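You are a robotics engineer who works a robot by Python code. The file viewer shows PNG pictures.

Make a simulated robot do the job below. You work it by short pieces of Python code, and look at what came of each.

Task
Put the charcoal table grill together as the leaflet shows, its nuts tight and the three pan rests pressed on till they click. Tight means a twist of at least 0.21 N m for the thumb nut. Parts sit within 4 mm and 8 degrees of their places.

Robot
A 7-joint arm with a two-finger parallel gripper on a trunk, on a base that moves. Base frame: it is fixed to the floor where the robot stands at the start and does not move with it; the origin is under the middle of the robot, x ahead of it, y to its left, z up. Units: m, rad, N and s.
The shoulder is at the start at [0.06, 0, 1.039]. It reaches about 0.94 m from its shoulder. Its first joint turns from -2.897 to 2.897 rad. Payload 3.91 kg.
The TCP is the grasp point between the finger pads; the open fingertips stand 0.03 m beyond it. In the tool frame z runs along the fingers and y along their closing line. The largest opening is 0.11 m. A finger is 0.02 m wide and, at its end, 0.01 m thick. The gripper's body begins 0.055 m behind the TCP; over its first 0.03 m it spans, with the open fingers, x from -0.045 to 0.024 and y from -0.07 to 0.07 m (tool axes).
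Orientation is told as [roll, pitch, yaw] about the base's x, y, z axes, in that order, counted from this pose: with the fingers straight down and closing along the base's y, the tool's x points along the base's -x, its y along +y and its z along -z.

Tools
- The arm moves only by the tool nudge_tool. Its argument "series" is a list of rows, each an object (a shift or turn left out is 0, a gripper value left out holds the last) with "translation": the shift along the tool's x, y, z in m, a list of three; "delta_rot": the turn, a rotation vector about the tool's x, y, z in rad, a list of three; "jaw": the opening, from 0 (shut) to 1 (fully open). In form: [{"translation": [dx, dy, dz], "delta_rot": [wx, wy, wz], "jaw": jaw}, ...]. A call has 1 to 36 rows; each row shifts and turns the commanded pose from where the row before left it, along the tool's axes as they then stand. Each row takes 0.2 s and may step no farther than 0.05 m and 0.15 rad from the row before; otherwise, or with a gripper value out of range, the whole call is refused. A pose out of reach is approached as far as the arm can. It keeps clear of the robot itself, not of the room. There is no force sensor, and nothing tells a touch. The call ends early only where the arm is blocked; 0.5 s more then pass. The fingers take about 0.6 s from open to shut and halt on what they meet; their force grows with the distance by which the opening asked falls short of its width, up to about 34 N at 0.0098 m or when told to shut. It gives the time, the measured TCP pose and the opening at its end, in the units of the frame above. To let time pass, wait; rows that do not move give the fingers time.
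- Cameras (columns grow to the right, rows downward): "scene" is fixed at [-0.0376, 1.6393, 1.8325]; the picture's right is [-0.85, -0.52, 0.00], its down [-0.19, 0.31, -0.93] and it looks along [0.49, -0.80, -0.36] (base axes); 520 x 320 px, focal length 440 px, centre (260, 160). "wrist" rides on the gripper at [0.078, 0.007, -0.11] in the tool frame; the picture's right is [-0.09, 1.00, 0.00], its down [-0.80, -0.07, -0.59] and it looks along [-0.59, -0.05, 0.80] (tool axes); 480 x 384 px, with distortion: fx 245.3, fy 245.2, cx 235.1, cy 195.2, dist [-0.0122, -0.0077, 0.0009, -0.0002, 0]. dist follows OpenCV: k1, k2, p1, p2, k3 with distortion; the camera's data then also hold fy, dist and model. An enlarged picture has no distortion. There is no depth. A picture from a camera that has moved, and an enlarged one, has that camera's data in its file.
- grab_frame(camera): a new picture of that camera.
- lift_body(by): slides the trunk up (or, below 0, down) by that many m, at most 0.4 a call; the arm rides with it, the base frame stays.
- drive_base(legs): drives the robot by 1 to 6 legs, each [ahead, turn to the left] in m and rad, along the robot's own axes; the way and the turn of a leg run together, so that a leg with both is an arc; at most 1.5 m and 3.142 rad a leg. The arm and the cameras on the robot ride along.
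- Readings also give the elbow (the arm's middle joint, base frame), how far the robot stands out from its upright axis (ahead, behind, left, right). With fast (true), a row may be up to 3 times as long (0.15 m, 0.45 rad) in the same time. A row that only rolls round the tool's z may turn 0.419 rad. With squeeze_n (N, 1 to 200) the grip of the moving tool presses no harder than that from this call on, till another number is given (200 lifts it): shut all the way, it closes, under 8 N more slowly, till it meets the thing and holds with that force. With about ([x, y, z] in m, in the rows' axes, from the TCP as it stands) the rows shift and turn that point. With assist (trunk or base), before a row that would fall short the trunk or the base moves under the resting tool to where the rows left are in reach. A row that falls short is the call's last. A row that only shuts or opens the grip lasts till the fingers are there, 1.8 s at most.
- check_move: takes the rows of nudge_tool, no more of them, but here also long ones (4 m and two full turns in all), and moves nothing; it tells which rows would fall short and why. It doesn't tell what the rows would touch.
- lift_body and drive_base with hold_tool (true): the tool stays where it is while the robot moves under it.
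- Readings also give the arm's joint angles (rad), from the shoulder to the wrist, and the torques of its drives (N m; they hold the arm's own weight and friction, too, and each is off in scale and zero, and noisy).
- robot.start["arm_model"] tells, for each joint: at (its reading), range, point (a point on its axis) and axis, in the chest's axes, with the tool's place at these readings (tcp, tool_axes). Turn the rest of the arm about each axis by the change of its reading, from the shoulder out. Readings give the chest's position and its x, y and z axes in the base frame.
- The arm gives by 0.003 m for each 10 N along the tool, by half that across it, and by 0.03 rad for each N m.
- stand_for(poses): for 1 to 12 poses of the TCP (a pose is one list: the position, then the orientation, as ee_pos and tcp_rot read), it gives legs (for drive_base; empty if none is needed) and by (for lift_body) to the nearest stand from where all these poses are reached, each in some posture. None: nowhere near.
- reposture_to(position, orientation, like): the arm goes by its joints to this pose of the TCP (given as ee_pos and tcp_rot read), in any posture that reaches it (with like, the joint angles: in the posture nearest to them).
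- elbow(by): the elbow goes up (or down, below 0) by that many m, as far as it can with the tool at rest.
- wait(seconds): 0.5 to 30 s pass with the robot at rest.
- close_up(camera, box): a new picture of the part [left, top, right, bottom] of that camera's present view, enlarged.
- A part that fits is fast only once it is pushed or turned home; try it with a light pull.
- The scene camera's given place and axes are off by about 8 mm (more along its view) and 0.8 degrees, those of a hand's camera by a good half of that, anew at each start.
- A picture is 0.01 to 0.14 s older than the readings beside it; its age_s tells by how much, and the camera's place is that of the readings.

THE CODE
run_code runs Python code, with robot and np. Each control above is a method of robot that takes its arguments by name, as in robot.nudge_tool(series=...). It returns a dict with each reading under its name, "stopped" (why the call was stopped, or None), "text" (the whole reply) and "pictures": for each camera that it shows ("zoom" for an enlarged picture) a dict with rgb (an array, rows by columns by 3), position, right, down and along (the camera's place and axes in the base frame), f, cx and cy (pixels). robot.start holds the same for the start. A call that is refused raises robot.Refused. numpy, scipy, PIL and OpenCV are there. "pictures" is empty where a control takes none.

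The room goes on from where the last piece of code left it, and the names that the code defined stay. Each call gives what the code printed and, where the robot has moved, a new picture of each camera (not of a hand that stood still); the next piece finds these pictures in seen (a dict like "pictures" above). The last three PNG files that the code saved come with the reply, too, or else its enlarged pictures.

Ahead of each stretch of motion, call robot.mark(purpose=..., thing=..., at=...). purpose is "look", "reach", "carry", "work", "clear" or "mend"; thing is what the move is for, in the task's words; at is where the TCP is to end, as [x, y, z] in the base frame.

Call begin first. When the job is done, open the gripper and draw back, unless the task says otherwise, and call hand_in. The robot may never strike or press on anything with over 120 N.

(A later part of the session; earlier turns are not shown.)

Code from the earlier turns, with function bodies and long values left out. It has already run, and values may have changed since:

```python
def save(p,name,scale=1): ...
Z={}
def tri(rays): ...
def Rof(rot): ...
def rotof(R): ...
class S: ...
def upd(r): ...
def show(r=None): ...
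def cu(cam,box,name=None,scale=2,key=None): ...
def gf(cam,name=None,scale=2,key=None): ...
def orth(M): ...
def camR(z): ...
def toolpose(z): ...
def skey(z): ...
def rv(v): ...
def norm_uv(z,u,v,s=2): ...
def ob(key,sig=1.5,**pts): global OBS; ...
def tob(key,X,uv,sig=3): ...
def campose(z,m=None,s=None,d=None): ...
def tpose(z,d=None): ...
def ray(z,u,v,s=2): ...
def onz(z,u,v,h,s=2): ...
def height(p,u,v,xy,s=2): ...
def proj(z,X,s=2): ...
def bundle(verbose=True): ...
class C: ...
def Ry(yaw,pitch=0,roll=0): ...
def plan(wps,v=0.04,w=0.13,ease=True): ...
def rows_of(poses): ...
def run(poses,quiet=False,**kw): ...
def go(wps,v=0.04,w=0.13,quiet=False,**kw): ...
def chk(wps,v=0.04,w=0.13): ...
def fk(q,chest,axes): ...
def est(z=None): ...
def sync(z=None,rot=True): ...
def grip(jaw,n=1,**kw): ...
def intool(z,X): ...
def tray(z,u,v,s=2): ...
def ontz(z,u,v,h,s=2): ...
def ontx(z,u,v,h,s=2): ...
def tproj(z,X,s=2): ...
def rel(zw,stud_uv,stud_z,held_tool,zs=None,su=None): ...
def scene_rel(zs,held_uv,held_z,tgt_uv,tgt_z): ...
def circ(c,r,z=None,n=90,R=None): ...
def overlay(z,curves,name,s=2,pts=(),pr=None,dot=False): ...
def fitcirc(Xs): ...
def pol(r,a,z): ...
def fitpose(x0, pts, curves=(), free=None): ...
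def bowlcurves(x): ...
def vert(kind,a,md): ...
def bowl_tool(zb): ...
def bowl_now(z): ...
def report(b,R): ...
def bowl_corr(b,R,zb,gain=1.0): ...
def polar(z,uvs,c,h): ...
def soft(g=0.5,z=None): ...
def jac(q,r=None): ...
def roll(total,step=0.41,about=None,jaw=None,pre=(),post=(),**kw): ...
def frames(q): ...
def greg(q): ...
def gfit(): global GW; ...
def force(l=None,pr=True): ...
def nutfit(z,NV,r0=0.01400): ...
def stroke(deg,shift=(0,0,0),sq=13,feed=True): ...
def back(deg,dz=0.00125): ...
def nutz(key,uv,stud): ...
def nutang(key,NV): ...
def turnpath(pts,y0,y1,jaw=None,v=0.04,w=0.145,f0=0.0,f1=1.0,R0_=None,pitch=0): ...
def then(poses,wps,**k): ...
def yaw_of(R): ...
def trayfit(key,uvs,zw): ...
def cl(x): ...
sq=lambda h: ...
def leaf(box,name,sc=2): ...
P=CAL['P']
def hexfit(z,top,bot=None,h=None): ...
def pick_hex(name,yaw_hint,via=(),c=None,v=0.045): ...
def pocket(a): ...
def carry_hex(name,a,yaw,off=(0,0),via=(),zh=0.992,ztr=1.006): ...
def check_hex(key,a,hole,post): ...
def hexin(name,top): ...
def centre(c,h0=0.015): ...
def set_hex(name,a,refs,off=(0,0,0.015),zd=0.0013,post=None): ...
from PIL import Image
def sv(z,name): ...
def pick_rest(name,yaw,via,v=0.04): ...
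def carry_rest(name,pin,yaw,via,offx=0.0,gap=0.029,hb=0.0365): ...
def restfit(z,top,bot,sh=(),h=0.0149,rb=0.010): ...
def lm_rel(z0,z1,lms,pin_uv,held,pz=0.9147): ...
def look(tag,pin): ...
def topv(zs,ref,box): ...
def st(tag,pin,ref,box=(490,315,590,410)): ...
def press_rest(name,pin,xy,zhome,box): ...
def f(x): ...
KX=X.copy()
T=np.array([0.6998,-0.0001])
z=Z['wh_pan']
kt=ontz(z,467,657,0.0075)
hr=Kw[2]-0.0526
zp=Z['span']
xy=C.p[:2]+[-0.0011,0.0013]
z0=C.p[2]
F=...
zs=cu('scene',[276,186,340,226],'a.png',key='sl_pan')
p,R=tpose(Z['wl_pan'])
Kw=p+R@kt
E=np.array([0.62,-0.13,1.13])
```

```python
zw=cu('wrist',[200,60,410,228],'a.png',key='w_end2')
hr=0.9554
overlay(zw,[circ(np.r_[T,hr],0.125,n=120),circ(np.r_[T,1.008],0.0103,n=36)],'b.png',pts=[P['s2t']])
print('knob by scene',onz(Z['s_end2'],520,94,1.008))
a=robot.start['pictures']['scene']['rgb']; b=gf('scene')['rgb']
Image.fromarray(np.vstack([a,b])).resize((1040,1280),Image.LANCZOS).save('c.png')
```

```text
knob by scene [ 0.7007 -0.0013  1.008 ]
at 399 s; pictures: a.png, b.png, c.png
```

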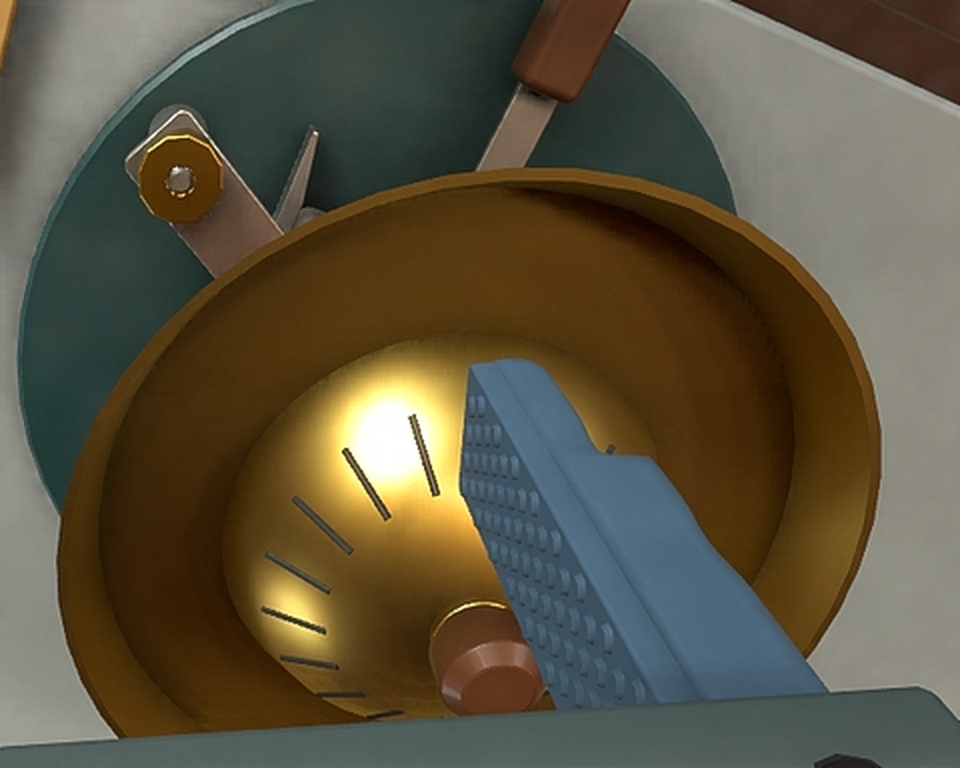

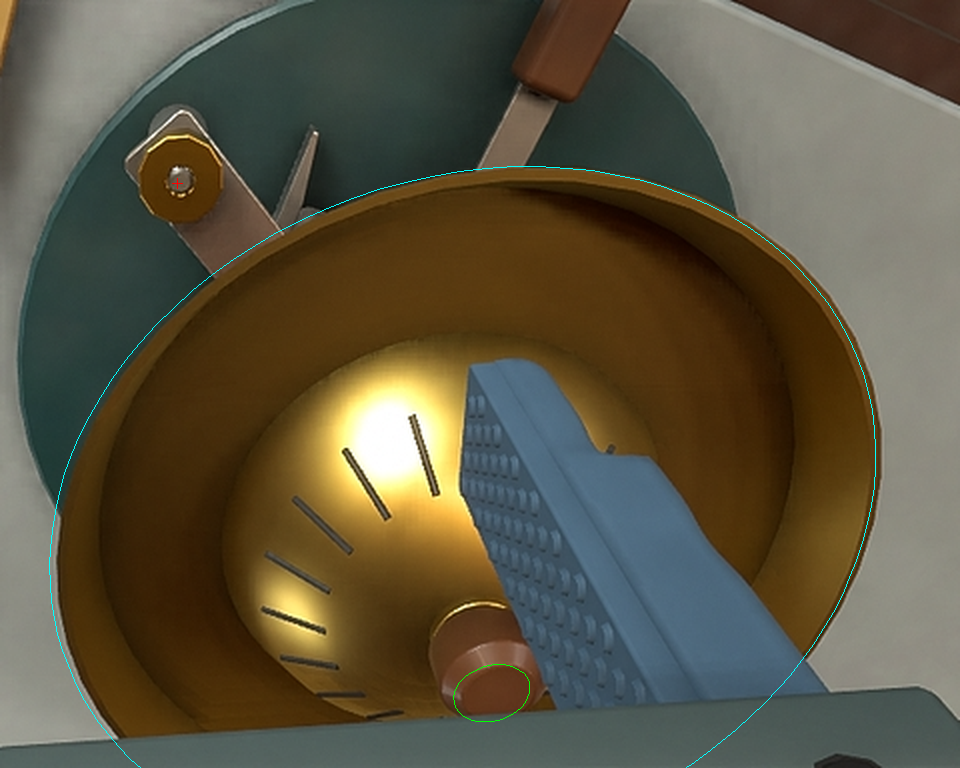

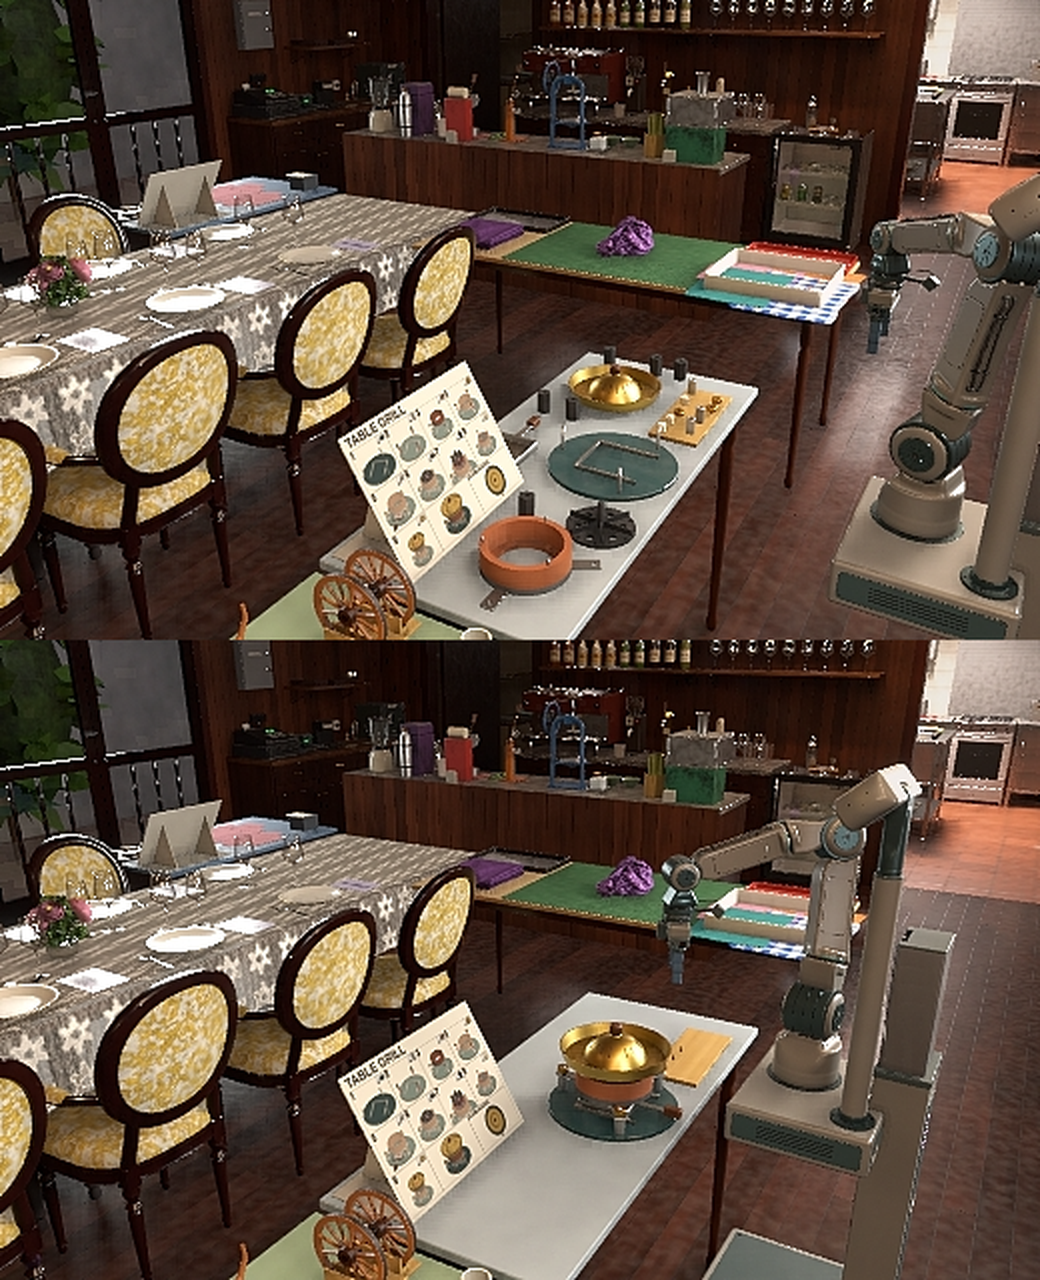

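Request:
hand_in()

```text
Handed in.
```

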